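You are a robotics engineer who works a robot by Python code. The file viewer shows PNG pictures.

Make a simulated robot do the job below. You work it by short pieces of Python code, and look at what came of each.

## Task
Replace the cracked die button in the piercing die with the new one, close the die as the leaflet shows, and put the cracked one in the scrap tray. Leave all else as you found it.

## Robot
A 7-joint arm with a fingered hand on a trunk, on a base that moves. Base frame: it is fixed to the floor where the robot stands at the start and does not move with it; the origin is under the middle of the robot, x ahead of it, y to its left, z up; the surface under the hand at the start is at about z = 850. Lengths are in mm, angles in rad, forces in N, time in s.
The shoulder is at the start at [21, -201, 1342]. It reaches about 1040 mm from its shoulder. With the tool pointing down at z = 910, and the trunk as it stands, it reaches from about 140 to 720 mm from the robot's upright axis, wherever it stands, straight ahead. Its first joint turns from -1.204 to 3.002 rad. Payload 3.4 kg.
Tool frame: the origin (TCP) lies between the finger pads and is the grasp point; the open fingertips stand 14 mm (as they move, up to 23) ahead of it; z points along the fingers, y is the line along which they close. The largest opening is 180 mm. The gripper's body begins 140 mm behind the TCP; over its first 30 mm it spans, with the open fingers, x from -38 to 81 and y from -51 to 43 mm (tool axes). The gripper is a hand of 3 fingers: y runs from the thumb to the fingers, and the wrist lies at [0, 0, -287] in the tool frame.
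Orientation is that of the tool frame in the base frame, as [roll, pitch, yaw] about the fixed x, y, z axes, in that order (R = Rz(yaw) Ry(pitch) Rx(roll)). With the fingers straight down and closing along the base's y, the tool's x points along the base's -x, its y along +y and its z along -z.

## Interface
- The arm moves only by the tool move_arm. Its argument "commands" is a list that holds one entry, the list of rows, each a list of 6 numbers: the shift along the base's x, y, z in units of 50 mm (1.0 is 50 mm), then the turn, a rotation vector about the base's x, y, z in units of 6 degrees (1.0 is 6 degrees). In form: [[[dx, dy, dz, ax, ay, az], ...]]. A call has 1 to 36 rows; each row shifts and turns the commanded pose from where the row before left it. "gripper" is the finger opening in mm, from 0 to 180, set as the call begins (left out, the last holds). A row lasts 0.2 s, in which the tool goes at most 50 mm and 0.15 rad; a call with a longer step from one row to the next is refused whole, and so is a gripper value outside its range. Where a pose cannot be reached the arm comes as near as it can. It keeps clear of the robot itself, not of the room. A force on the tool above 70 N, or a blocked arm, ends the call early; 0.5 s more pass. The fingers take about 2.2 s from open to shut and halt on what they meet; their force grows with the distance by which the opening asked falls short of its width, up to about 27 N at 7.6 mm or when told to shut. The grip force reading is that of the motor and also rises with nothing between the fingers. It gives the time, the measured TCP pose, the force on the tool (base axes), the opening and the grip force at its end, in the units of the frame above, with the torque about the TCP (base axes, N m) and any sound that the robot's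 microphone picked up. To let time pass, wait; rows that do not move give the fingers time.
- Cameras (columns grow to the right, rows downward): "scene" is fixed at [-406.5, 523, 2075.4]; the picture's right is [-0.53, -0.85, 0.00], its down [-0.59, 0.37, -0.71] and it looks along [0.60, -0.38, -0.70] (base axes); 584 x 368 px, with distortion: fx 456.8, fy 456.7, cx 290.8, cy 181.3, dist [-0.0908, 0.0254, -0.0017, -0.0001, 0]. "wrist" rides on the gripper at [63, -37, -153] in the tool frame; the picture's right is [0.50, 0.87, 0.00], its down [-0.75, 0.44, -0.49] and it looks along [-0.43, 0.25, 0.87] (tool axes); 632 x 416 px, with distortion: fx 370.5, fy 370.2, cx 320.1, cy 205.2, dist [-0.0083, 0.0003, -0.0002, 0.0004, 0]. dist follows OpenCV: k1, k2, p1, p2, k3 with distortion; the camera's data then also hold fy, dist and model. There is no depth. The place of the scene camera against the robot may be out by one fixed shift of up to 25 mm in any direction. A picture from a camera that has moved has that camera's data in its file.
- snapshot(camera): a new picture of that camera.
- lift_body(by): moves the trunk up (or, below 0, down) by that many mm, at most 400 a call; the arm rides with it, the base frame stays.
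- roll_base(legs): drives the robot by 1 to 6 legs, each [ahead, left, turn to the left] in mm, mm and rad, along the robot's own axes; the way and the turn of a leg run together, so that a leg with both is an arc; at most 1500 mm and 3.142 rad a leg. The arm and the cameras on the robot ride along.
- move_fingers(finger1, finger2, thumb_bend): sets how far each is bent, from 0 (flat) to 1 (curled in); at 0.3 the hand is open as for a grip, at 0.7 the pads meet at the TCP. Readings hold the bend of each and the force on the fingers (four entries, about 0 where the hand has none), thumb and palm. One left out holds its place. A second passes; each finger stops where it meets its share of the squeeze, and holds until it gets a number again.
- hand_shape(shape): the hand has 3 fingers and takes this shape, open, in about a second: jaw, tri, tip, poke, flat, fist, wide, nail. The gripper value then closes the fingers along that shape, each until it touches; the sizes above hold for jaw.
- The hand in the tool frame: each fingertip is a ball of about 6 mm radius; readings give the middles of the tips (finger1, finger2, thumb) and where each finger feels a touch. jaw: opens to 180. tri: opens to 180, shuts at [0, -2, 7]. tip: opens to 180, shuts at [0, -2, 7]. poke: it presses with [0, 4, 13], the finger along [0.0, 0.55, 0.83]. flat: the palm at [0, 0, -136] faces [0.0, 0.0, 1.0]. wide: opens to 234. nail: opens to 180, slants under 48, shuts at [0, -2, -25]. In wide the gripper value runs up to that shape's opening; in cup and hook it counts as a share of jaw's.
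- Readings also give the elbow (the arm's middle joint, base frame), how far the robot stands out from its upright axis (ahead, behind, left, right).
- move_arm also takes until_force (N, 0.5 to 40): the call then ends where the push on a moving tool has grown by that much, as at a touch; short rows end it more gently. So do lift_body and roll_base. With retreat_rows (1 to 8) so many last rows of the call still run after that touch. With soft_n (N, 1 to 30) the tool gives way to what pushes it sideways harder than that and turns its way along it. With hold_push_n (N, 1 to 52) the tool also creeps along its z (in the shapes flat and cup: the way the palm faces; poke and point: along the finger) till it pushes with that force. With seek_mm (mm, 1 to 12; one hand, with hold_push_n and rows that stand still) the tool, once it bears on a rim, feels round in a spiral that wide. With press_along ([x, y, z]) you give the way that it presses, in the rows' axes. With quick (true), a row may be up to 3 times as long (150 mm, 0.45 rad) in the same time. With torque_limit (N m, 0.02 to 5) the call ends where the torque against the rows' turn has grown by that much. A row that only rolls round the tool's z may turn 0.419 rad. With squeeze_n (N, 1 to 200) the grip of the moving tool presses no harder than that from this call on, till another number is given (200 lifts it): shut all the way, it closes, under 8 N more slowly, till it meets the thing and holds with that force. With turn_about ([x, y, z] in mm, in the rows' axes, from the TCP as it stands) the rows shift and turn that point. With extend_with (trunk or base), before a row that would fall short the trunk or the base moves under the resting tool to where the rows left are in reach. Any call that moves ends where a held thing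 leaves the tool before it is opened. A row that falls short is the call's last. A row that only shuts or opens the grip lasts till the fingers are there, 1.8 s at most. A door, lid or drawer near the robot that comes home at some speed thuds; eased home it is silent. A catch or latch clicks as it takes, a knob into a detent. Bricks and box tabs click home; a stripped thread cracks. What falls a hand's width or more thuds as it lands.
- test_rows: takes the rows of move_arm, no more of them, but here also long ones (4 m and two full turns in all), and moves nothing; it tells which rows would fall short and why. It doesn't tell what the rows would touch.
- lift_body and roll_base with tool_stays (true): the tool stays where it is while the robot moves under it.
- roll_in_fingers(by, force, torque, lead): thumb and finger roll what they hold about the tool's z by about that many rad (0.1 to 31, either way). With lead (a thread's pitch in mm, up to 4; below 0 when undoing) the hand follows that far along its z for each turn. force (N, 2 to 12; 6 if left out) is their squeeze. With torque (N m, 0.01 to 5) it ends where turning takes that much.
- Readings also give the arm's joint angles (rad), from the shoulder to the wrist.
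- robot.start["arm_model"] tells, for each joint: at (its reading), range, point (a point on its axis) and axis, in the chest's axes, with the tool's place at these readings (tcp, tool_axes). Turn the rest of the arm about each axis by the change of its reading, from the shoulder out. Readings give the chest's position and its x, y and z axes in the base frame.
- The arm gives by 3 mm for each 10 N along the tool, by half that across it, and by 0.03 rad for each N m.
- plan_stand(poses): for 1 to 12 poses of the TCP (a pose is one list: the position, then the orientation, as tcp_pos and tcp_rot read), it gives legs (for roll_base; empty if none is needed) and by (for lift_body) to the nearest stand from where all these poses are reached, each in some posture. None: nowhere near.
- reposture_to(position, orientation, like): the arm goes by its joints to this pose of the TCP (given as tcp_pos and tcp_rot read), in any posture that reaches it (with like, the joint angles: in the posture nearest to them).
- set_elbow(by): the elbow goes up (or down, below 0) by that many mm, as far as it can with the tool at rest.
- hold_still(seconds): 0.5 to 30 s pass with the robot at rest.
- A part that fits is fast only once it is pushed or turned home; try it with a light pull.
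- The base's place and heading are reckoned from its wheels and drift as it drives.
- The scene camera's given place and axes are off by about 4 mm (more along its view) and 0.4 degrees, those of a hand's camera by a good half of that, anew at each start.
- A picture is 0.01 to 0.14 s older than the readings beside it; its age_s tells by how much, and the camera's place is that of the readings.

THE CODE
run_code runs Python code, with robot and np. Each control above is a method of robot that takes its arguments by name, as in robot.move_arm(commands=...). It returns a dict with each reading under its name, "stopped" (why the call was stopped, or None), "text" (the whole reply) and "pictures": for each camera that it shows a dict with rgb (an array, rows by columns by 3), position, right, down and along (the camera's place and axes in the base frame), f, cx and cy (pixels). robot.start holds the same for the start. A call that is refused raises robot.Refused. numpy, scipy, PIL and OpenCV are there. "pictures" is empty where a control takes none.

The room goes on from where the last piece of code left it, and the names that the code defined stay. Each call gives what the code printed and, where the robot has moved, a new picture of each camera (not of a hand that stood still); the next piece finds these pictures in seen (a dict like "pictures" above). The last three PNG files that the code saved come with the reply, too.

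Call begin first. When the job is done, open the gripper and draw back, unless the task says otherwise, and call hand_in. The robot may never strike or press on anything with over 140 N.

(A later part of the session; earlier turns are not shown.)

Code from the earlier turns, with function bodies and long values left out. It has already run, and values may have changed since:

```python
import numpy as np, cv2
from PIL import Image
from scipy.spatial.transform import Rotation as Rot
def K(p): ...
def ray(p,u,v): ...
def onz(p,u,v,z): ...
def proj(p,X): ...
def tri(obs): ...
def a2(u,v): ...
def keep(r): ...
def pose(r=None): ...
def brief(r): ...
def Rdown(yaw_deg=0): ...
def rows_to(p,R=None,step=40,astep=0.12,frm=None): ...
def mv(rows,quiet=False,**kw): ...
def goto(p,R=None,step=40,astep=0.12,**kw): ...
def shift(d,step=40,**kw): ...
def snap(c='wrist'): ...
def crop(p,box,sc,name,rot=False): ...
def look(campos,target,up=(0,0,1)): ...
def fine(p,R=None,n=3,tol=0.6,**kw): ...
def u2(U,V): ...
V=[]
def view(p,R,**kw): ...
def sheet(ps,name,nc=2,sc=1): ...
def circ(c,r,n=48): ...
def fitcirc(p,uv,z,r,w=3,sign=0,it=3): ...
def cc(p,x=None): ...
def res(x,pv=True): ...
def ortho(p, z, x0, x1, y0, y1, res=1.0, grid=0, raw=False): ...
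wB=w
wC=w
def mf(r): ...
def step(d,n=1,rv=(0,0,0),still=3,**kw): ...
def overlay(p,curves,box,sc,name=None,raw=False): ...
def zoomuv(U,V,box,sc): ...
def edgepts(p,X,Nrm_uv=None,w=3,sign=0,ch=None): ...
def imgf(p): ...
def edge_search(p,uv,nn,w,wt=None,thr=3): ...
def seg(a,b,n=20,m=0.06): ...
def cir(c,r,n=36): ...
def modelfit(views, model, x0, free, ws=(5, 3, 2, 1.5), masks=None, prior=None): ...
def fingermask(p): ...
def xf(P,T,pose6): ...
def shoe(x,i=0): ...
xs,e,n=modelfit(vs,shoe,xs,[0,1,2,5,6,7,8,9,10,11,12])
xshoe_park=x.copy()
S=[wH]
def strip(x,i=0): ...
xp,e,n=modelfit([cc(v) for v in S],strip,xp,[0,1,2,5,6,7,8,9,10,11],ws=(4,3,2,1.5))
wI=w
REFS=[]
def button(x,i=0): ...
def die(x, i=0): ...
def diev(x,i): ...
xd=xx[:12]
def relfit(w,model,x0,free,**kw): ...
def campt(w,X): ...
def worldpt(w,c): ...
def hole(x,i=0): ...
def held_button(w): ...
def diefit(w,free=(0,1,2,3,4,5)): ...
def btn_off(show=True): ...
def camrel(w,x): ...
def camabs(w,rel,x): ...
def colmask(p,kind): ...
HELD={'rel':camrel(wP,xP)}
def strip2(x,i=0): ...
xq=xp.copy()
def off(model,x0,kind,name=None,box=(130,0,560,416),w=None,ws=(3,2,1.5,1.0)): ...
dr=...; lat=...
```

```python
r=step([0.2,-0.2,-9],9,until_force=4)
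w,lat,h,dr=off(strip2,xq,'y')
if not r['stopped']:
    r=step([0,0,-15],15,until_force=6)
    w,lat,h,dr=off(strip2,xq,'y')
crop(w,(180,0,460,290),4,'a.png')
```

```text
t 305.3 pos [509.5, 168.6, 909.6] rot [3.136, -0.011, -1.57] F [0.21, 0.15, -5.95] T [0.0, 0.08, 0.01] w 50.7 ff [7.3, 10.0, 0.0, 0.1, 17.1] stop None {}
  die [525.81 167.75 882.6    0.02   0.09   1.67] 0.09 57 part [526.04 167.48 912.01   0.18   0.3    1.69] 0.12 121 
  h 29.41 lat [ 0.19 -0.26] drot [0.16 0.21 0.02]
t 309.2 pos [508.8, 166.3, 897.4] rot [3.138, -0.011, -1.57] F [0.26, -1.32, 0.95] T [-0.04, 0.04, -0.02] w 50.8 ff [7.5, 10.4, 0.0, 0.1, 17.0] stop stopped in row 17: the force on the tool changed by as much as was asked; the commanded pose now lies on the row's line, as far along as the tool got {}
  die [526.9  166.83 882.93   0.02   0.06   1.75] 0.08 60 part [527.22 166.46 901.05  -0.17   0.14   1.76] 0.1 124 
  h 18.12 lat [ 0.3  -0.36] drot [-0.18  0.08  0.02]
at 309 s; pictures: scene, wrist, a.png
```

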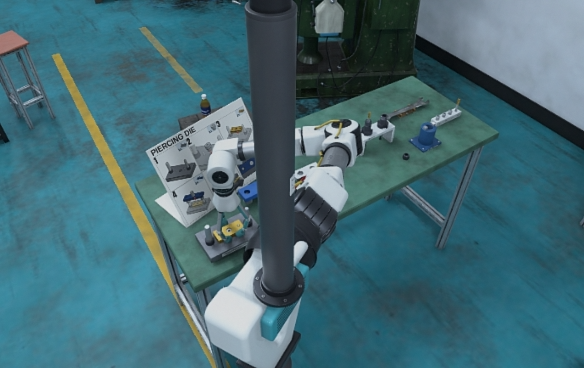

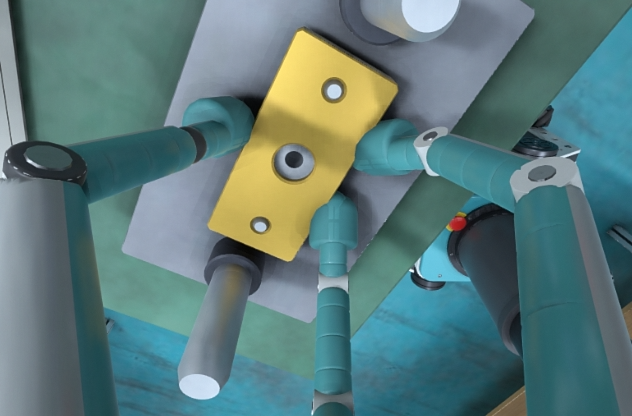

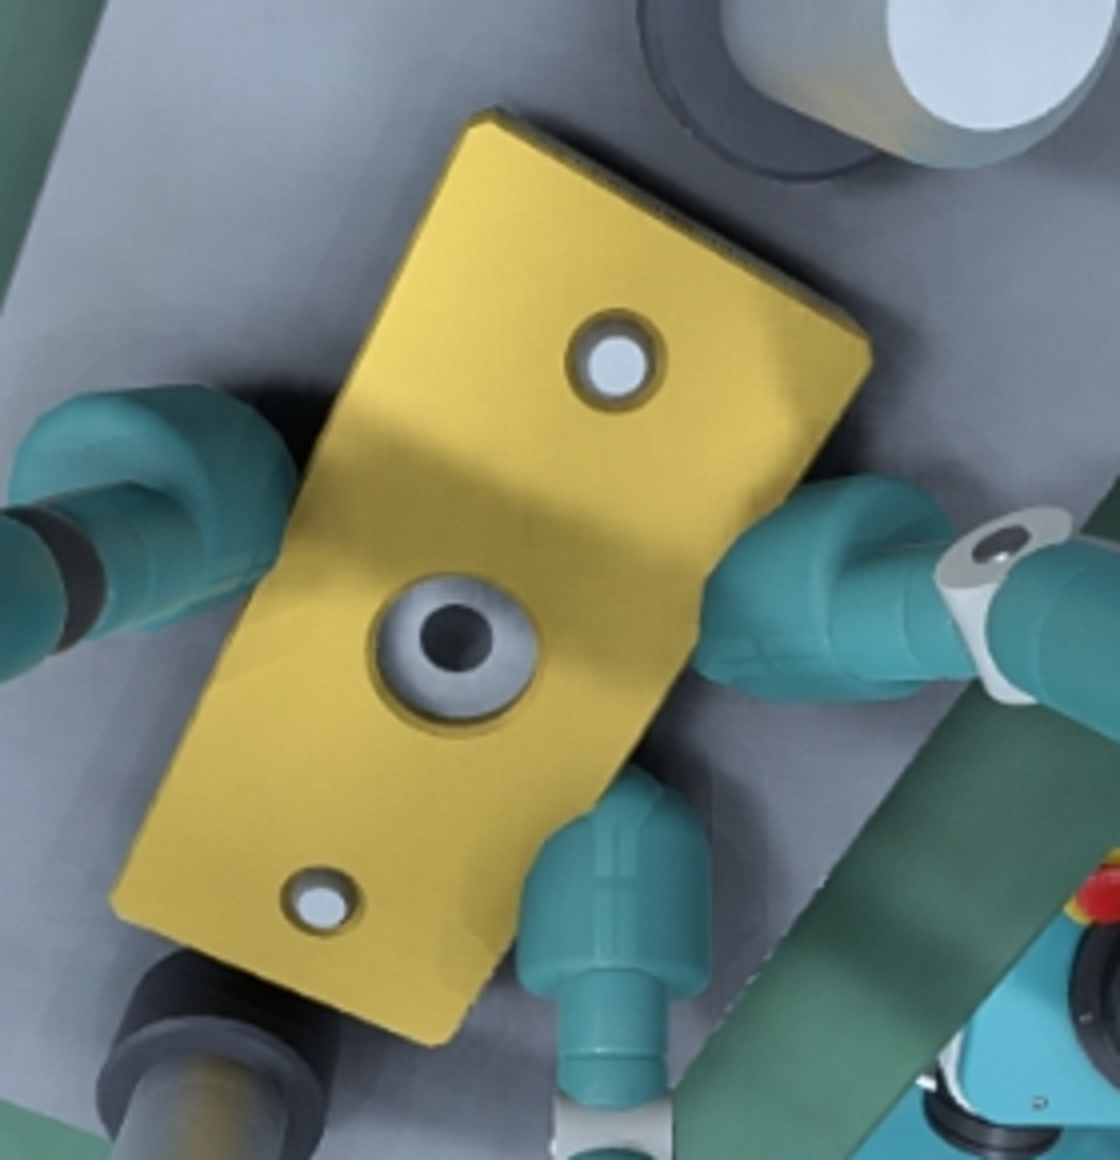

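```python
r=step([0,0,0],1,gripper=94,still=5); print(r['fingertips'])
r=step([3,0,20],4)
HELD['rel']=camrel(snap(),np.r_[526.5,167,900.8,0,0,1.7])
w,lat,h,dr=off(strip2,xq,'y',ws=(6,4,3,2,1.5,1)); wQ=w
r=step([0,0,95],5,still=0)
r=goto([655,-41.5,1010],Rdown(93.5),gripper=70)
r=goto([655,-41.5,970],Rdown(93.5),step=15); r=step([0,0,0],1)
w=snap(); x,e,n=relfit(w,shoe,xshoe_park,[0,1,2,5],ws=(6,4,3,2,1.5)); print(x[:6],e,n,x[:3]-pose()[0])
crop(wQ,(130,0,560,400),2,'a.png')
```

```text
t 312.1 pos [509.1, 166.5, 897.0] rot [3.139, -0.011, -1.57] F [-0.14, -0.19, -0.31] T [-0.03, 0.05, -0.01] w 93.6 ff [0.0, 0.0, 0.1, 0.0, 0.1] stop None {}
[[46.2, 25.8, 7.9], [-46.6, 27.2, 6.8], [-0.1, -54.0, 6.8]]
t 313.6 pos [514.5, 168.4, 916.8] rot [3.139, -0.011, -1.57] F [0.36, -0.07, 0.17] T [0.01, 0.0, 0.01] w 93.6 ff [0.0, 0.0, 0.1, 0.1, 0.1] stop None {}
  die [524.47 167.89 882.69   0.03   0.02   1.69] 0.09 63 part [524.86 167.46 901.09  -0.31   0.58   1.71] 0.12 128 
  h 18.4 lat [ 0.38 -0.43] drot [-0.34  0.56  0.02]
t 315.2 pos [514.8, 166.2, 1012.0] rot [3.139, -0.011, -1.57] F [0.2, 0.1, 0.1] T [0.0, 0.02, -0.01] w 93.6 ff [0.0, 0.0, 0.0, 0.0, 0.0] stop None {}
t 317.3 pos [651.6, -40.1, 1009.7] rot [-3.142, -0.007, -1.512] F [0.4, 0.3, -0.7] T [-0.02, 0.01, 0.0] w 69.4 gf 0.0 stop None
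t 318.5 pos [656.3, -41.6, 971.8] rot [-3.139, 0.0, -1.511] F [0.6, 1.5, 0.0] T [-0.03, 0.0, 0.01] w 69.4 gf 0.0 stop None
t 319.4 pos [656.1, -41.2, 971.3] rot [-3.139, 0.002, -1.511] F [-0.24, -0.14, -0.07] T [-0.02, -0.01, 0.01] w 69.4 ff [0.1, 0.1, 0.1, 0.0, 0.0] stop None {}
[655.09 -39.81 901.47  -0.16   0.36   4.14] 0.335320289376102 137 [ -1.01   1.39 -69.83]
at 319 s; pictures: scene, wrist, a.png
```

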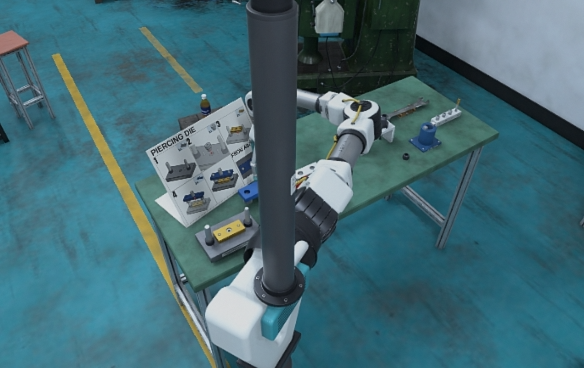

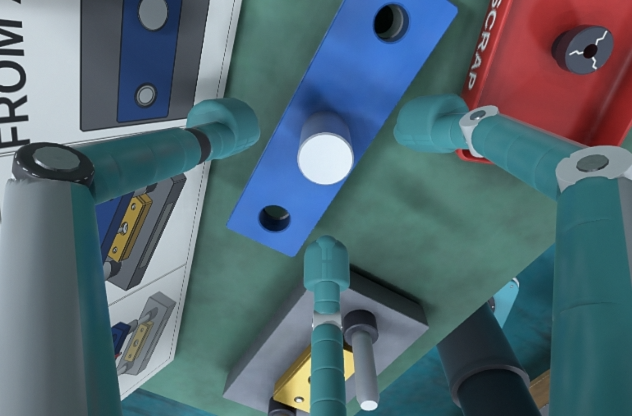

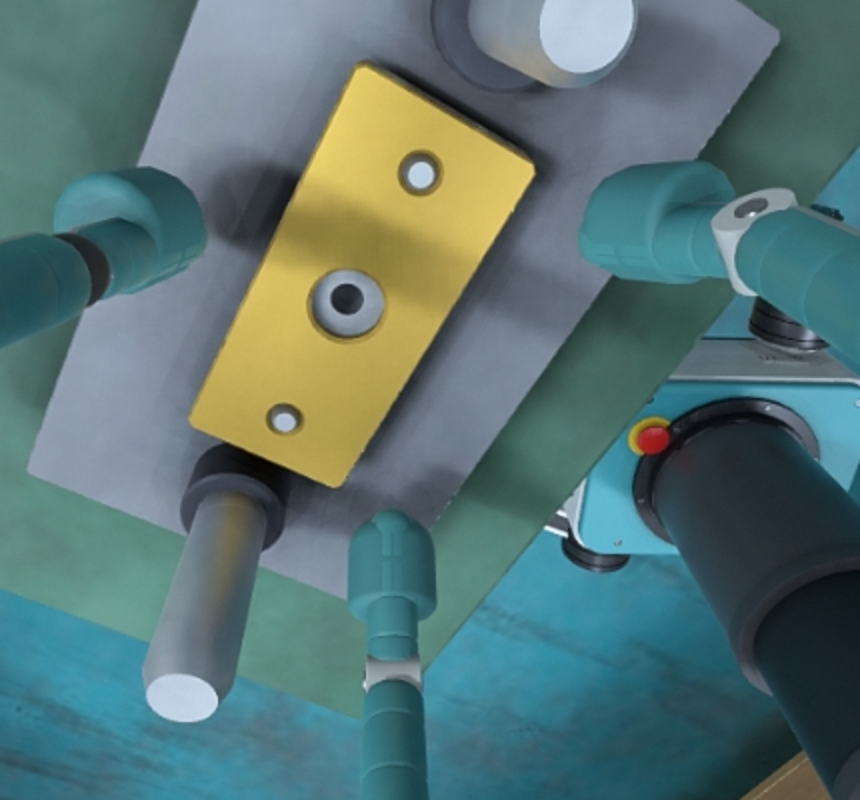

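```python
r=goto([655,-40.5,972],Rdown(153),astep=0.15); r=step([0,0,0],1); print(r['joint angles'])
w=snap(); xs2,e,n=relfit(w,shoe,np.r_[x[:3],0,0,x[5:]],[0,1,2,5],ws=(6,4,3,2,1.5)); d=xs2[:3]-pose()[0]; print(xs2[:6],e,n,d)
wR=w
r=step([d[0],d[1],d[2]+27.5],8,until_force=4)
r=step([0,0,0],1,gripper=40)
w=snap(); xs2,e,n=relfit(w,shoe,xs2,[0,1,2,5],ws=(6,4,3,2,1.5)); d=xs2[:3]-pose()[0]; print(xs2[:6],e,n,d)
overlay(w,[shoe(xs2)[0]],(100,40,560,280),3,'a.png');
```

```text
t 321.4 pos [655.7, -40.5, 971.2] rot [-3.14, 0.006, -0.472] F [0.6, -0.3, 0.0] T [0.01, 0.02, 0.01] w 69.4 gf 0.1 stop None
t 322.3 pos [655.7, -40.4, 971.3] rot [-3.14, 0.006, -0.474] F [-0.16, 0.1, 0.11] T [0.03, 0.0, 0.02] w 69.4 ff [0.0, 0.0, 0.0, 0.0, 0.0] stop None {}
[0.567, 1.566, -0.759, 1.37, -1.539, 1.377, -0.794]
[654.25 -38.96 899.63   0.     0.     3.81] 0.19860235343490998 91 [ -1.45   1.44 -71.67]
t 324.8 pos [653.6, -40.0, 926.7] rot [-3.14, 0.006, -0.474] F [0.29, 0.11, -0.3] T [0.03, 0.01, 0.01] w 69.4 ff [0.1, 0.0, 0.1, 0.0, 0.1] stop None {}
t 326.4 pos [653.6, -40.1, 926.9] rot [-3.14, 0.006, -0.474] F [0.16, -0.09, 0.17] T [0.0, -0.01, 0.02] w 39.7 ff [0.0, 0.0, 0.0, 0.0, 0.1] stop None {}
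[654.62 -39.2  899.05   0.     0.     3.72] 0.28883716151262623 79 [  1.02   0.9  -27.85]
at 326 s; pictures: scene, wrist, a.png
```

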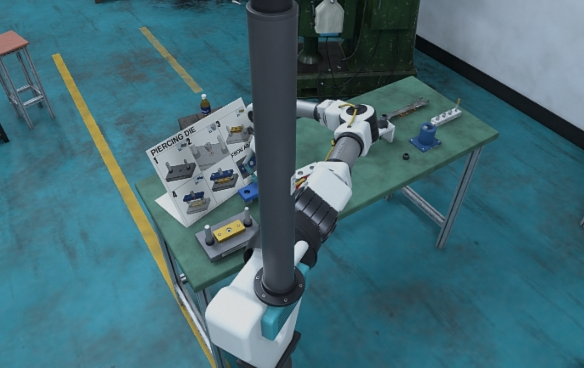

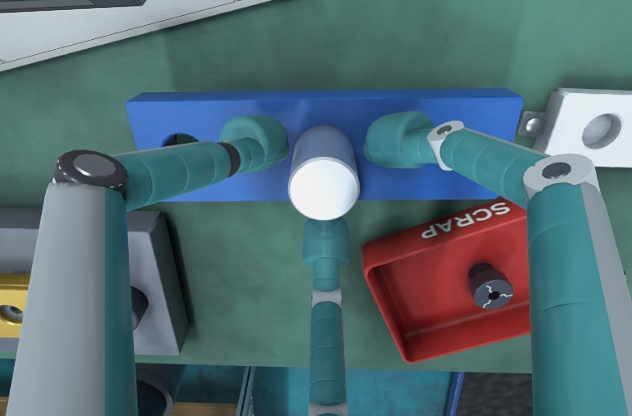

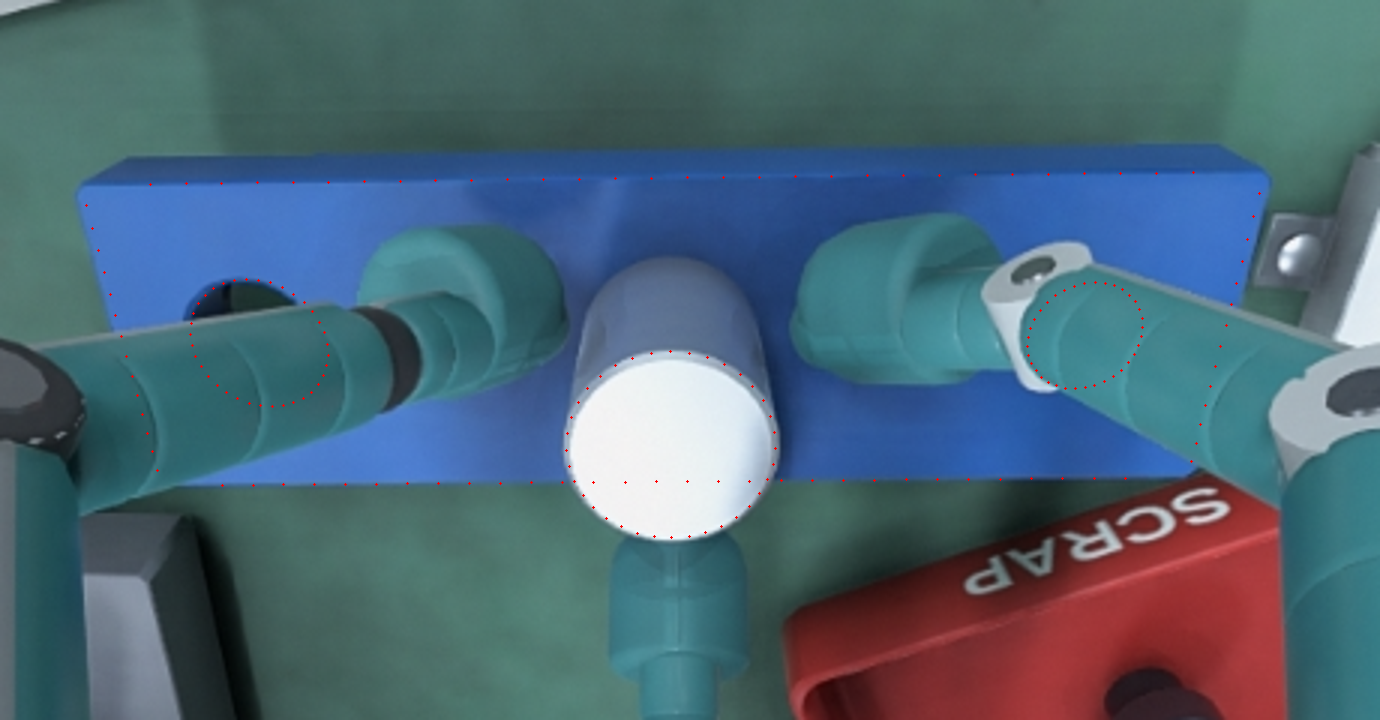

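```python
r=step([0.7,0.6,0],1)
r=step([0,0,0],1,gripper=0,squeeze_n=200,still=5); print(r['fingertips'],r.get('touch'))
wS=snap()
r=step([0,0,20],6); print(r['fingertips'],r.get('touch'))
wS2=snap()
def shoe2(x,i=0):
    hw,hl,sh,sr,r1,r2,hy=x[6:13]
    parts=[seg([hw,-hl,0],[hw,hl,0],40),seg([-hw,-hl,0],[-hw,hl,0],40),seg([-hw,hl,0],[hw,hl,0],20),seg([-hw,-hl,0],[hw,-hl,0],20),cir([0,0,sh],sr)]
    return xf(np.vstack([a for a,b in parts]),np.vstack([b for a,b in parts]),x[:6])
DV=[]
for i,v in enumerate(V[:6]+[wB,wC]):
    q=cc(v); m=fingermask(v)
    bm=colmask(v,'b')
    # keep the post tops
    for sy in (1,-1):
        c=proj(q,xf(np.array([[0,72.*sy,80.4]]),np.zeros((1,3)),xd[:6])[0])[0]
        bm=cv2.circle(bm.astype(np.uint8),(int(c[0]),int(c[1])),22,0,-1)>0
    xx,e,n=modelfit([q],die,xd,[0,1,2,5],masks=[m|bm],ws=(4,3,2,1.5))
    xx,e,n=modelfit([q],die,xx,range(6),masks=[m|bm],ws=(2,1.5),prior=lambda x:x[3:5]*2)
    x0=xs.copy(); x0[:6]=xx[:6]; x0[:3]+=Rot.from_euler('xyz',xx[3:6],degrees=True).apply([0,0,67.5])
    x,e2,n2=modelfit([q],shoe,x0,[0,1,2,3,4,5],masks=[m],ws=(3,2,1.5,1.))
    DV.append(xx); print(i,xx[:6],round(e,2),n,'| rel',x[:6]-xx[:6],round(e2,2),n2)
```

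```text
t 327.3 pos [653.1, -40.4, 926.4] rot [-3.14, 0.006, -0.474] F [-0.21, -0.09, 0.12] T [0.01, 0.01, -0.01] w 39.7 ff [0.0, 0.1, 0.0, 0.0, 0.1] stop None {}
t 329.1 pos [654.3, -38.6, 927.3] rot [-3.14, 0.006, -0.474] F [0.14, 0.74, 0.1] T [0.01, 0.03, 0.01] w 26.5 ff [15.8, 17.2, 0.0, 0.1, 19.5] stop None {}
[[14.8, 9.1, 7.6], [-13.9, 9.1, 6.8], [-0.1, -18.7, 6.9]] [[12.7, 7.8, 6.1], [-11.9, 7.0, 7.0], [0.3, -15.6, 6.9]]
t 331.0 pos [654.8, -39.5, 945.8] rot [-3.142, 0.007, -0.472] F [0.48, -0.22, -8.66] T [-0.04, 0.01, -0.01] w 26.6 ff [22.8, 25.7, 0.1, 0.0, 27.2] stop None {}
[[15.0, 9.0, 5.9], [-13.9, 9.1, 6.8], [-0.8, -18.9, 5.6]] [[11.8, 8.0, 6.3], [-11.6, 7.4, 6.6], [-0.2, -16.1, 6.1]]
0 [524.89 167.64 882.56  -0.     0.1    1.65] 0.09 87 | rel [ 0.48  0.02 66.76  0.22 -0.24  0.04] 0.15 147
1 [525.14 167.4  883.    -0.04   0.     1.76] 0.1 94 | rel [ 0.73  0.12 67.53  0.15 -0.18  0.09] 0.16 134
2 [525.14 168.71 881.32   0.05  -0.01   1.74] 0.1 99 | rel [ 0.46  0.44 67.63 -0.04 -0.23  0.08] 0.18 144
3 [525.7  168.01 883.25   0.08  -0.     1.75] 0.1 86 | rel [-0.15  0.31 67.11 -0.02  0.07  0.03] 0.23 138
4 [525.7  167.13 882.92  -0.17   0.19   1.8 ] 0.11 90 | rel [-0.19  0.16 68.03 -0.54 -0.07 -0.09] 0.16 125
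5 [526.73 168.02 882.65   0.08  -0.06   1.76] 0.12 90 | rel [-0.    0.07 66.27  0.91  0.82  0.43] 0.19 130
6 [524.61 168.22 882.23  -0.09   0.07   1.76] 0.09 91 | rel [ 0.48  0.1  66.7   0.21 -0.23  0.06] 0.18 149
7 [525.74 167.69 882.61  -0.03  -0.03   1.7 ] 0.09 80 | rel [ 0.35  0.06 66.82  0.32 -0.08  0.01] 0.17 95
at 331 s; pictures: scene, wrist
```

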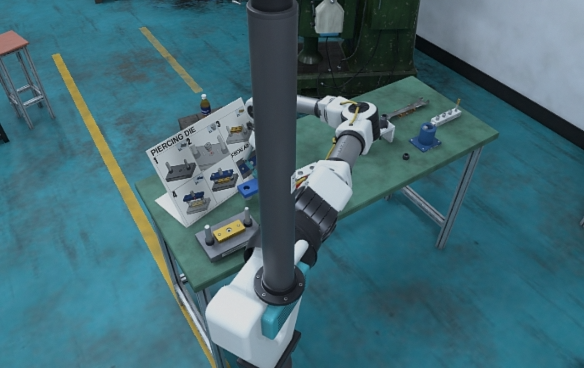

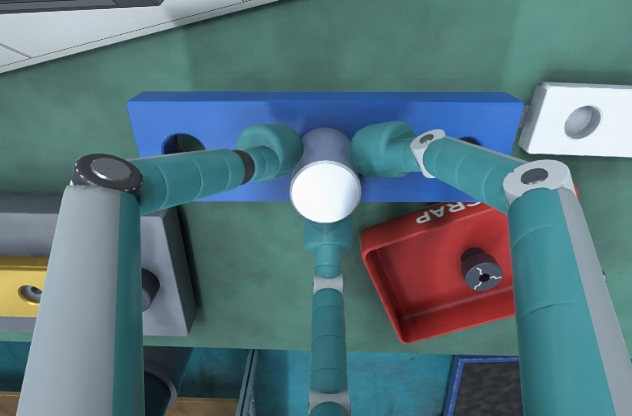

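```python
x0=xs2.copy(); x0[:3]+=wS2['position']-wS['position']
xS,e,n=relfit(wS2,shoe,x0,range(6),ws=(5,3,2,1.5,1)); print(xS[:6],e,n,xS[:3]-pose()[0])
HELD['rel']=camrel(wS2,xS)
r=step([0,0,135],8,still=0)
d=xS[:3]-wS2['position']+wS2['position']-np.array([654.8,-39.5,945.8])
r=goto([525.4-d[0],167.6-d[1],1080],Rdown(153-(xS[5]-1.7)),step=20)
r=step([0,0,-25],5)
w,lat,h,dr=off(shoe,xs,'b','a.png',box=(90,0,570,300))
```

```text
[654.5  -38.16 921.73   0.15  -0.41   3.25] 0.16576947285781882 79 [ -0.3    1.34 -24.07]
t 333.3 pos [653.9, -39.2, 1081.3] rot [-3.142, 0.007, -0.472] F [0.3, 0.2, -8.0] T [-0.01, 0.0, 0.01] w 26.7 ff [22.4, 26.0, 0.0, 0.1, 27.9] stop None {}
t 336.5 pos [525.1, 168.5, 1081.8] rot [-3.139, -0.001, -0.5] F [0.1, 0.7, -9.0] T [-0.03, 0.02, 0.01] w 27.1 gf 27.0 stop None
t 338.3 pos [525.2, 166.5, 1056.1] rot [-3.14, -0.005, -0.501] F [-0.05, 0.03, -8.58] T [0.01, 0.01, 0.0] w 27.1 ff [22.7, 25.9, 0.0, 0.0, 29.0] stop None {}
  die [525.85 166.97 883.61   0.     0.01   1.79] 0.05 17 part [ 525.37  166.34 1031.89   -1.27   -0.29    0.48] 0.17 55 
  h 148.28 lat [-0.51 -0.63] drot [-1.28 -0.3  -1.31]
at 338 s; pictures: scene, wrist, a.png
```

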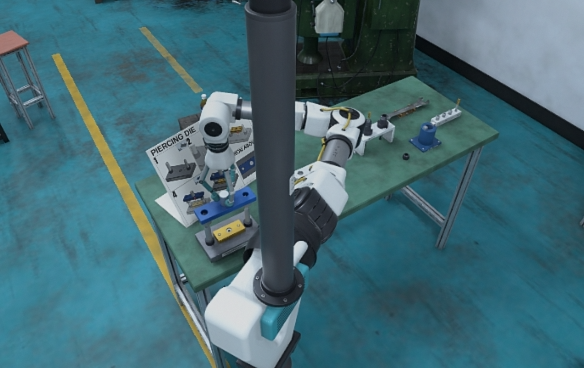

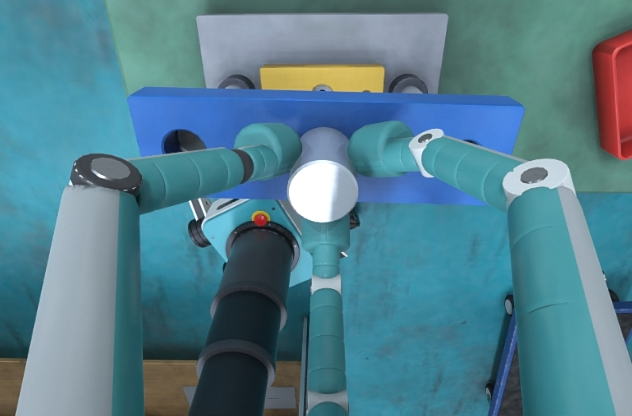

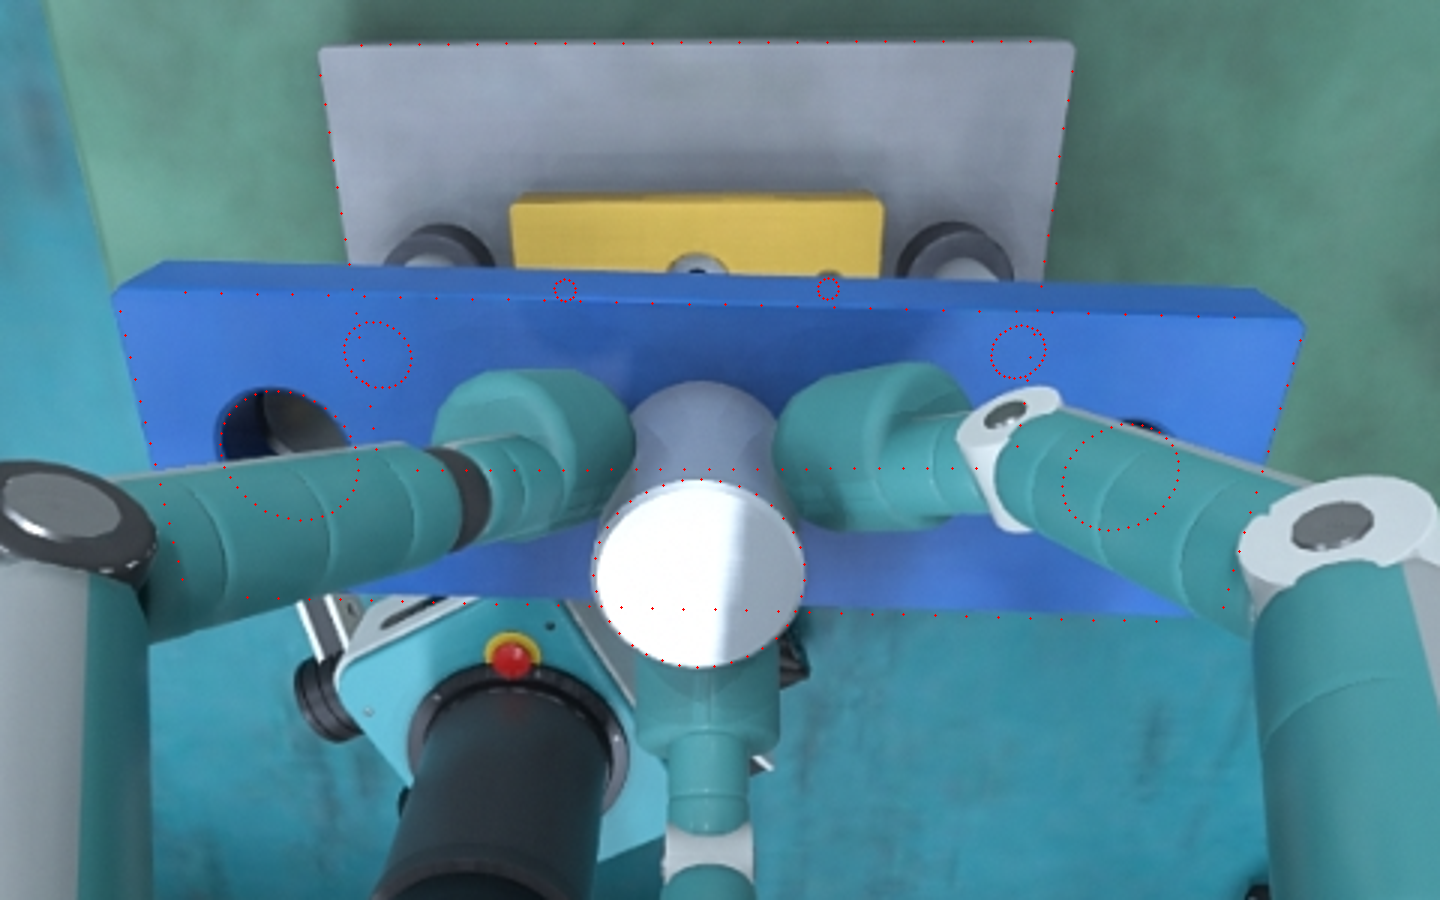

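```python
FM=np.zeros((416,632),np.uint8)
for poly in ([(0,416),(0,380),(45,260),(68,180),(70,160),(100,150),(135,154),(231,144),(235,127),(270,119),(304,136),(304,172),(250,186),(147,217),(147,416)],
             [(346,133),(390,117),(415,126),(445,126),(450,137),(525,156),(572,158),(577,185),(632,340),(632,416),(503,416),(503,217),(425,182),(375,182),(346,167)],
             [(298,215),(354,215),(354,416),(303,416)]):
    cv2.fillPoly(FM,[np.array(poly,np.int32)],1)
FM=FM>0
def shoe3(x,i=0):
    hw,hl,sh,sr,r1,r2,hy=x[6:13]
    parts=[seg([hw,-hl,0],[hw,hl,0],50,0.03),seg([-hw,-hl,0],[-hw,-28,0],20),seg([-hw,28,0],[-hw,hl,0],20),seg([-hw,hl,0],[hw,hl,0],30),seg([-hw,-hl,0],[hw,-hl,0],30),cir([0,0,sh],sr)]
    return xf(np.vstack([a for a,b in parts]),np.vstack([b for a,b in parts]),x[:6])
def die3(x,i=0):
    hw,hl=x[6:8]
    parts=[seg([hw,-hl,0],[hw,hl,0],50),seg([0,hl,0],[hw,hl,0],25),seg([0,-hl,0],[hw,-hl,0],25),seg([22.45,-49.4,18],[22.45,49.4,18],20),seg([0,49.4,18],[22.45,49.4,18],8),seg([0,-49.4,18],[22.45,-49.4,18],8)]
    return xf(np.vstack([a for a,b in parts]),np.vstack([b for a,b in parts]),x[:6])
def off3(w=None,name=None,fm=FM,x0=None):
    w=w or snap(); q=cc(w)
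    xh_,e1,n1=modelfit([q],shoe3,camabs(w,HELD['rel'],xs) if x0 is None else x0,range(6),masks=[fm],ws=(5,3,2,1.5,1))
    if x0 is None: HELD['rel']=camrel(w,xh_)
    c=np.array([[a*29,b*97,z] for a in(1,-1) for b in (1,-1) for z in (0,-19)],float)
    hull=cv2.convexHull(proj(q,xf(c,c,xh_[:6])[0]).astype(np.int32)); m=cv2.dilate(cv2.fillConvexPoly(np.zeros((416,632),np.uint8),hull,1),np.ones((5,5),np.uint8))>0
    if fm is not None: m|=fm
    x,e,n=modelfit([q],die3,np.r_[525.4,167.6,882.6,0,0,1.7,xd[6:]],[0,1,2,5],masks=[m],ws=(4,3,2,1.5,1))
    Rs=Rot.from_euler('xyz',xh_[3:6],degrees=True); bb=xh_[:3]+Rs.apply([0,0,-49]); d=bb-x[:3]
    dr=xh_[3:6]-x[3:6]
    print('  die',x[:6],round(e,2),n,'part',xh_[:6],round(e1,2),n1,'\n  bush bottom over base',round(d[2],2),'lat',d[:2],'drot',dr)
    if name: overlay(w,[shoe3(xh_)[0],die3(x)[0]],(90,0,570,300),3,name)
    return w,d[:2],d[2],dr
print('reference, closed die:'); _=off3(V[1],fm=None,x0=xs)
print('reference, on bench:'); 
for v in (wS,):
    print(modelfit([cc(v)],shoe3,xs2,range(6),masks=[FM],ws=(5,3,2,1.5,1)))
w,lat,h,dr=off3(name='a.png')
```

```text
reference, closed die:
  die [525.22 167.42 882.88   0.     0.     1.69] 0.1 79 part [525.77 167.5  950.57   0.08  -0.11   1.78] 0.13 157 
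  bush bottom over base 18.69 lat [0.64 0.15] drot [ 0.08 -0.11  0.09]
reference, on bench:
(array([654.86, -39.15, 902.36,   0.11,  -1.37,   3.63,  27.87,  95.2 ,  40.9 ,  14.72,  11.83,   9.74,  71.41]), 0.11186518071546483, 109)
  die [525.92 166.96 883.4    0.     0.     1.72] 0.19 123 part [ 526.02  166.42 1031.99   -0.66   -2.76    0.15] 0.2 113 
  bush bottom over base 99.65 lat [ 2.46 -1.1 ] drot [-0.66 -2.76 -1.58]
at 338 s; pictures: a.png
```

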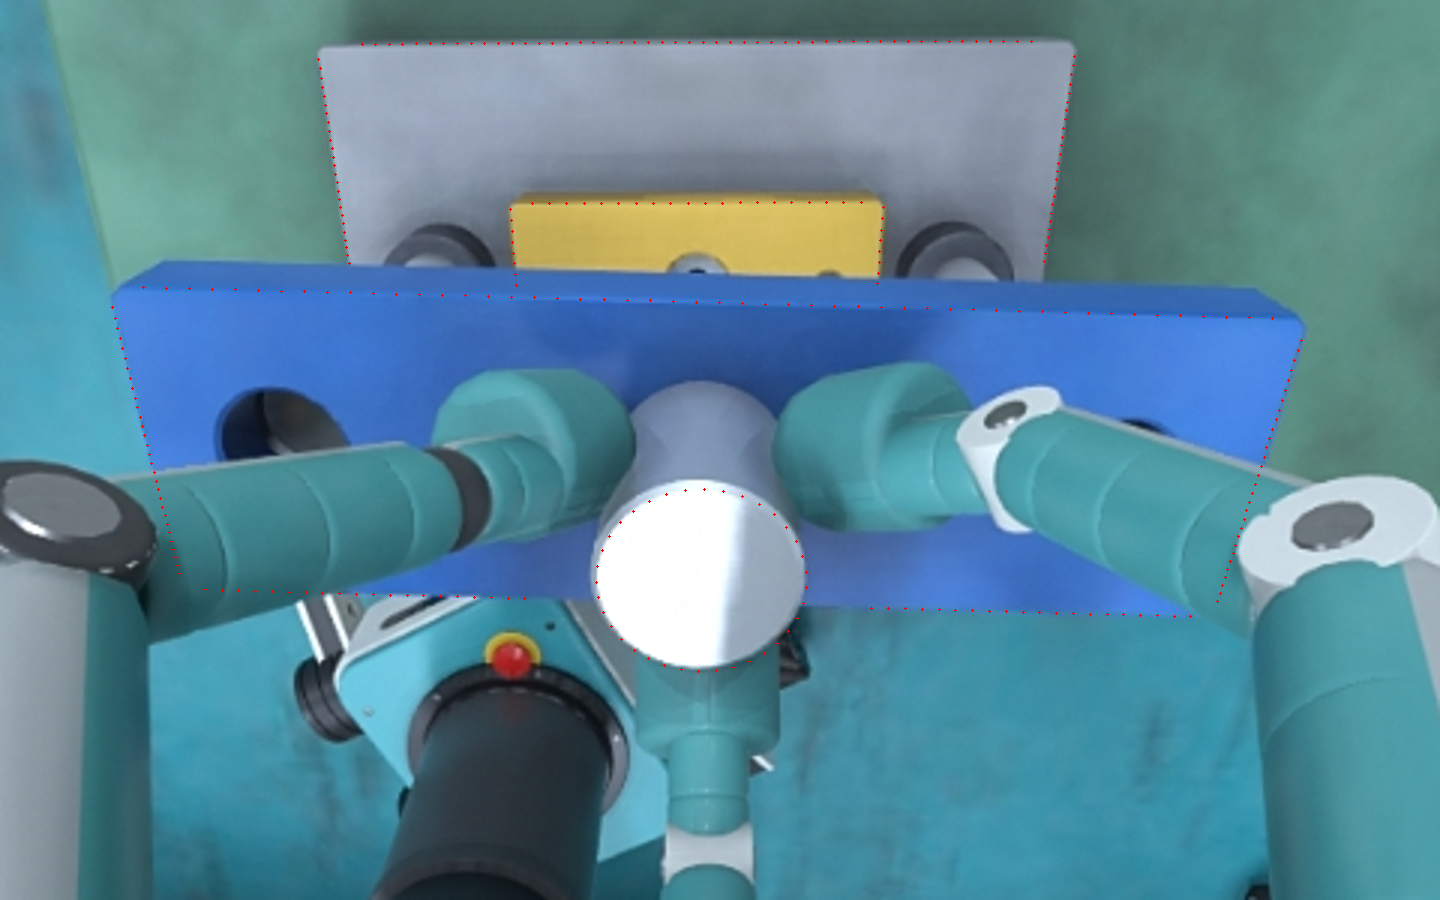

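```python
def shoe3(x,i=0):
    hn,hl,sh,sr,hf=x[6:11]
    parts=[seg([hn,-hl,0],[hn,hl,0],36,0.03),seg([-hf,-hl,0],[-hf,-28,0],16),seg([-hf,28,0],[-hf,hl,0],16),seg([-hf,hl,0],[hn,hl,0],30),seg([-hf,-hl,0],[hn,-hl,0],30),cir([0,0,sh],sr,90)]
    return xf(np.vstack([a for a,b in parts]),np.vstack([b for a,b in parts]),x[:6])
x0=np.r_[DV[1][:3]+[0,0,67.2],DV[1][3:6],27.5,95.2,40.9,14.4,28.]
xc,e,n=modelfit([cc(V[1])],shoe3,x0,[6,7,8,9,10],ws=(3,2,1.5,1)); print(xc,e,n)
for v,m in ((wR,None),(wS,FM)):
    y=xc.copy(); y[:6]=[654.5,-39,901,0,0,3.7]
    y1,e,n=modelfit([cc(v)],shoe3,y,range(6),masks=[m],ws=(5,3,2,1.5,1)); print('free',y1,e,n)
    y2,e,n=modelfit([cc(v)],shoe3,np.r_[y1[:3],0,0,y1[5:]],[0,1,2,5,8,9,10],masks=[m],ws=(3,2,1.5,1)); print('level',y2,e,n)
y=y2.copy(); y[:6]=[525.4,166.3,1032,-1,-0.3,0.4]
y3,e,n=modelfit([cc(w)],shoe3,y,range(6),masks=[FM],ws=(3,2,1.5,1)); print('now',y3,e,n)
a=overlay(wS,[shoe3(y2)[0]],(110,75,540,235),3); b=overlay(w,[shoe3(y3)[0]],(110,75,540,235),3)
Image.fromarray(np.vstack([a,b])).save('a.png')
```

```text
[525.14 167.4  950.2   -0.04   0.     1.76  27.75  95.37  39.62  14.81  27.28] 0.1988498408263229 208
free [654.75 -39.22 901.78  -0.04  -0.14   3.79  27.75  95.37  39.62  14.81  27.28] 0.10412434756564647 183
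level [654.75 -39.21 901.71   0.     0.     3.79  27.75  95.37  39.95  14.82  27.29] 0.10295997496832182 184
free [654.76 -39.1  902.49   0.03  -0.03   3.64  27.75  95.37  39.62  14.81  27.28] 0.12206580096665759 137
level [654.78 -39.08 902.44   0.     0.     3.66  27.75  95.37  39.88  14.89  27.33] 0.1117476512537379 136
now [ 525.85  166.6  1032.01   -0.97   -1.65    0.29   27.75   95.37   39.88   14.89   27.33] 0.1254609830286364 134
at 338 s; pictures: a.png
```

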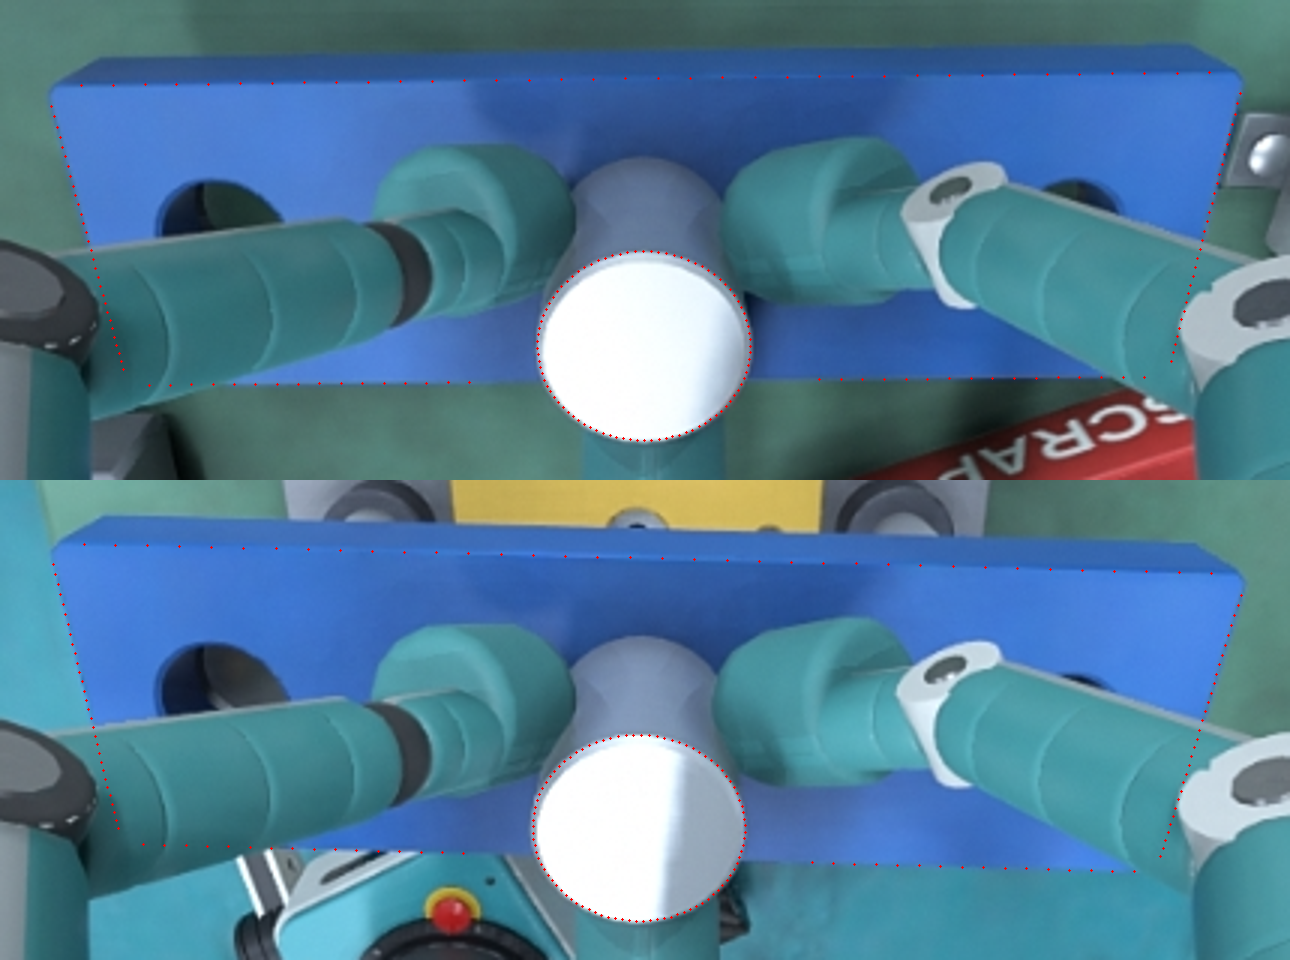

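```python
xs=np.r_[y3[:6],27.75,95.37,39.8,14.85,27.3]
HELD['rel']=camrel(w,y3)
r=step([0,0,-5],3,rv=(0.97,1.4,1.43),until_force=4)
w,lat,h,dr=off3()
r=step([-lat[0],-lat[1],85.5-h],4,rv=-dr*np.array([0.6,0.6,1]),until_force=3)
w,lat,h,dr=off3(name='a.png')
```

```text
t 339.7 pos [526.3, 166.2, 1051.2] rot [-3.138, 0.027, -0.473] F [-0.2, 0.16, -8.41] T [-0.04, 0.04, 0.03] w 26.3 ff [21.6, 24.7, 0.1, 0.0, 27.5] stop None {}
  die [526.56 167.74 882.55   0.     0.     1.63] 0.1 129 part [ 526.36  167.87 1025.34   -0.7     0.03    2.05] 0.12 135 
  bush bottom over base 93.8 lat [-0.21 -0.47] drot [-0.7   0.03  0.42]
t 341.3 pos [525.9, 167.0, 1042.7] rot [-3.132, 0.026, -0.48] F [0.38, 0.46, -8.62] T [-0.02, 0.05, 0.0] w 26.6 ff [21.4, 24.9, 0.1, 0.0, 27.7] stop None {}
  die [526.5  167.57 883.42   0.     0.     1.61] 0.17 126 part [ 526.93  168.55 1016.77   -0.48   -0.      1.57] 0.11 136 
  bush bottom over base 84.35 lat [0.45 0.57] drot [-0.48 -0.   -0.04]
at 341 s; pictures: scene, wrist, a.png
```

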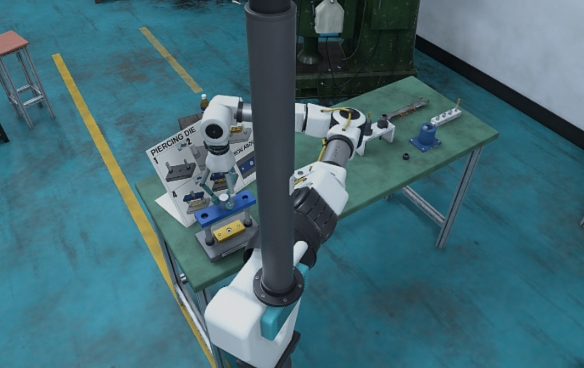

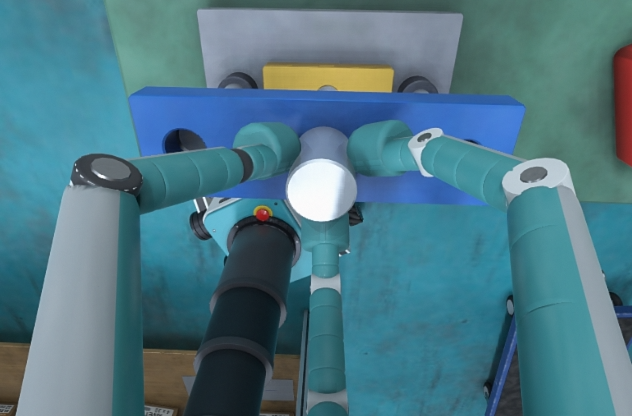

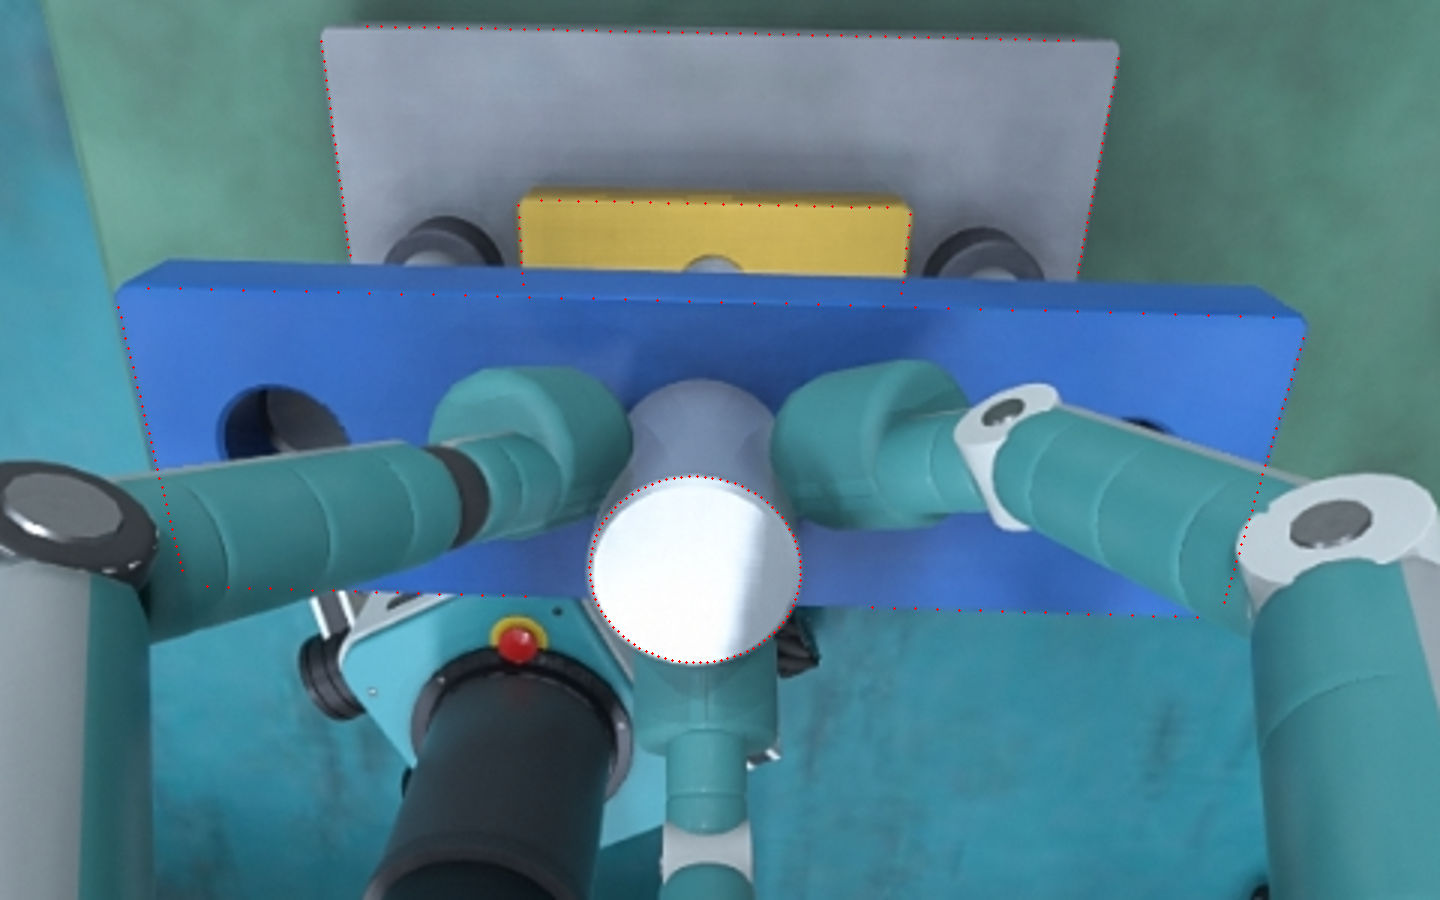

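```python
r=step([-0.4,-1.0,0],1,rv=(0.35,0,0))
w,lat,h,dr=off3()
if np.linalg.norm(lat)<1.2:
    for i in range(3):
        r=step([0,0,-8],8,until_force=4)
        w,lat,h,dr=off3()
        if r['stopped'] or np.hypot(*mf(r)[:2])>3: break
```

```text
t 342.8 pos [525.6, 165.9, 1043.2] rot [-3.123, 0.035, -0.478] F [0.14, -0.09, -8.28] T [-0.02, 0.01, -0.01] w 26.6 ff [21.0, 25.3, 0.0, 0.1, 27.9] stop None {}
  die [527.25 167.48 881.35   0.     0.     1.6 ] 0.11 124 part [ 527.21  167.93 1015.52    0.33    0.31    1.45] 0.11 135 
  bush bottom over base 85.17 lat [-0.31  0.73] drot [ 0.33  0.31 -0.15]
t 345.7 pos [525.2, 165.6, 1034.3] rot [-3.123, 0.035, -0.478] F [-0.27, 0.14, -8.19] T [-0.02, 0.02, 0.0] w 26.6 ff [20.6, 25.7, 0.0, 0.0, 28.0] stop None {}
  die [526.31 167.2  882.3    0.     0.     1.6 ] 0.18 122 part [ 526.21  167.18 1007.96    0.34    0.34    1.31] 0.13 138 
  bush bottom over base 76.66 lat [-0.4   0.26] drot [ 0.34  0.34 -0.29]
t 348.6 pos [525.5, 165.2, 1027.4] rot [-3.123, 0.035, -0.478] F [0.08, -0.12, -8.46] T [-0.03, 0.02, 0.03] w 26.1 ff [20.1, 25.9, 0.0, 0.0, 28.2] stop None {}
  die [525.45 166.31 883.04   0.     0.     1.68] 0.19 120 part [ 525.44  166.38 1001.48    0.21    0.3     1.46] 0.12 137 
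  bush bottom over base 69.45 lat [-0.26  0.24] drot [ 0.21  0.3  -0.21]
t 351.5 pos [525.0, 165.1, 1017.9] rot [-3.123, 0.035, -0.478] F [0.16, 0.21, -8.42] T [-0.02, -0.03, -0.03] w 26.1 ff [19.8, 25.7, 0.1, 0.0, 28.2] stop None {}
  die [526.56 167.83 883.01   0.     0.     1.6 ] 0.12 114 part [526.42 167.68 992.86   0.27   0.27   1.47] 0.13 134 
  bush bottom over base 60.85 lat [-0.38  0.07] drot [ 0.27  0.27 -0.12]
at 351 s; pictures: scene, wrist
```

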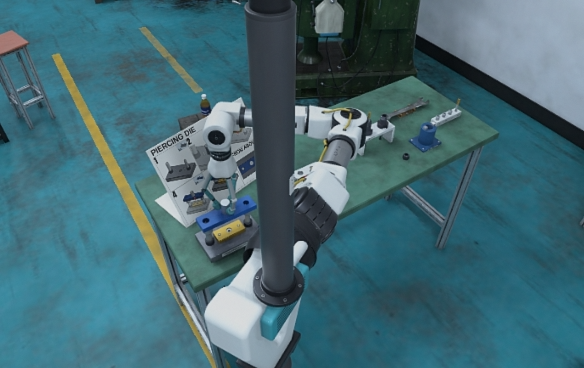

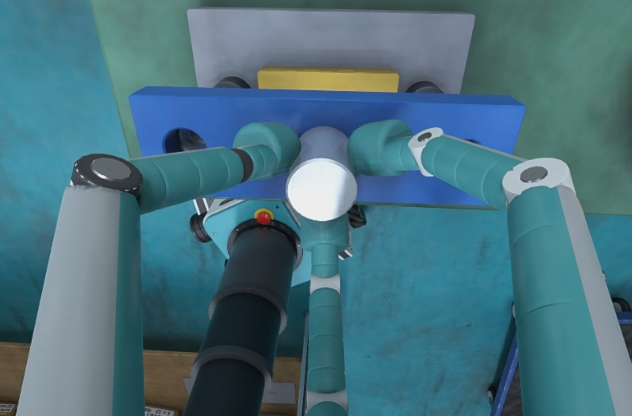

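```python
for dz,n_ in ((-16,8),(-16,8),(-16,16)):
    r=step([0,0,dz],n_,until_force=(5 if n_==8 else 9))
    w,lat,h,dr=off3()
    if r['stopped'] or np.hypot(*mf(r)[:2])>4: break
print(r['fingertips'])
```

```text
t 354.4 pos [525.1, 165.1, 1001.3] rot [-3.123, 0.035, -0.478] F [-0.04, -0.27, -8.26] T [-0.01, 0.02, 0.02] w 26.4 ff [19.6, 26.1, 0.0, 0.1, 28.0] stop None {}
  die [526.45 166.22 882.21   0.     0.     1.61] 0.16 100 part [526.6  166.53 975.43   0.04   0.7    1.62] 0.1 134 
  bush bottom over base 44.23 lat [-0.45  0.33] drot [0.04 0.7  0.01]
t 357.3 pos [524.8, 165.8, 986.7] rot [-3.124, 0.027, -0.476] F [-0.39, 0.28, -8.39] T [0.01, 0.0, 0.04] w 26.2 ff [18.9, 26.2, 0.0, 0.0, 28.0] stop None {}
  die [524.85 167.   882.6    0.     0.     1.66] 0.08 88 part [525.13 166.78 960.36   0.41   0.71   1.6 ] 0.12 138 
  bush bottom over base 28.76 lat [-0.34  0.12] drot [ 0.41  0.71 -0.06]
t 361.2 pos [525.9, 166.4, 976.4] rot [-3.124, 0.027, -0.476] F [-0.4, -0.5, -5.4] T [-0.01, -0.01, 0.07] w 26.8 ff [19.3, 26.2, 0.0, 0.1, 28.1] stop stopped in row 17: the force on the tool changed by as much as was asked; the commanded pose now lies on the row's line, as far along as the tool got {}
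  die [525.5  166.82 882.31   0.     0.     1.72] 0.1 84 part [525.55 166.97 949.32   0.06   0.08   1.54] 0.11 139 
  bush bottom over base 18.01 lat [-0.02  0.19] drot [ 0.06  0.08 -0.19]
[[14.9, 8.2, 6.1], [-15.3, 7.1, 6.0], [-0.4, -21.0, 6.8]]
at 361 s; pictures: scene, wrist
```

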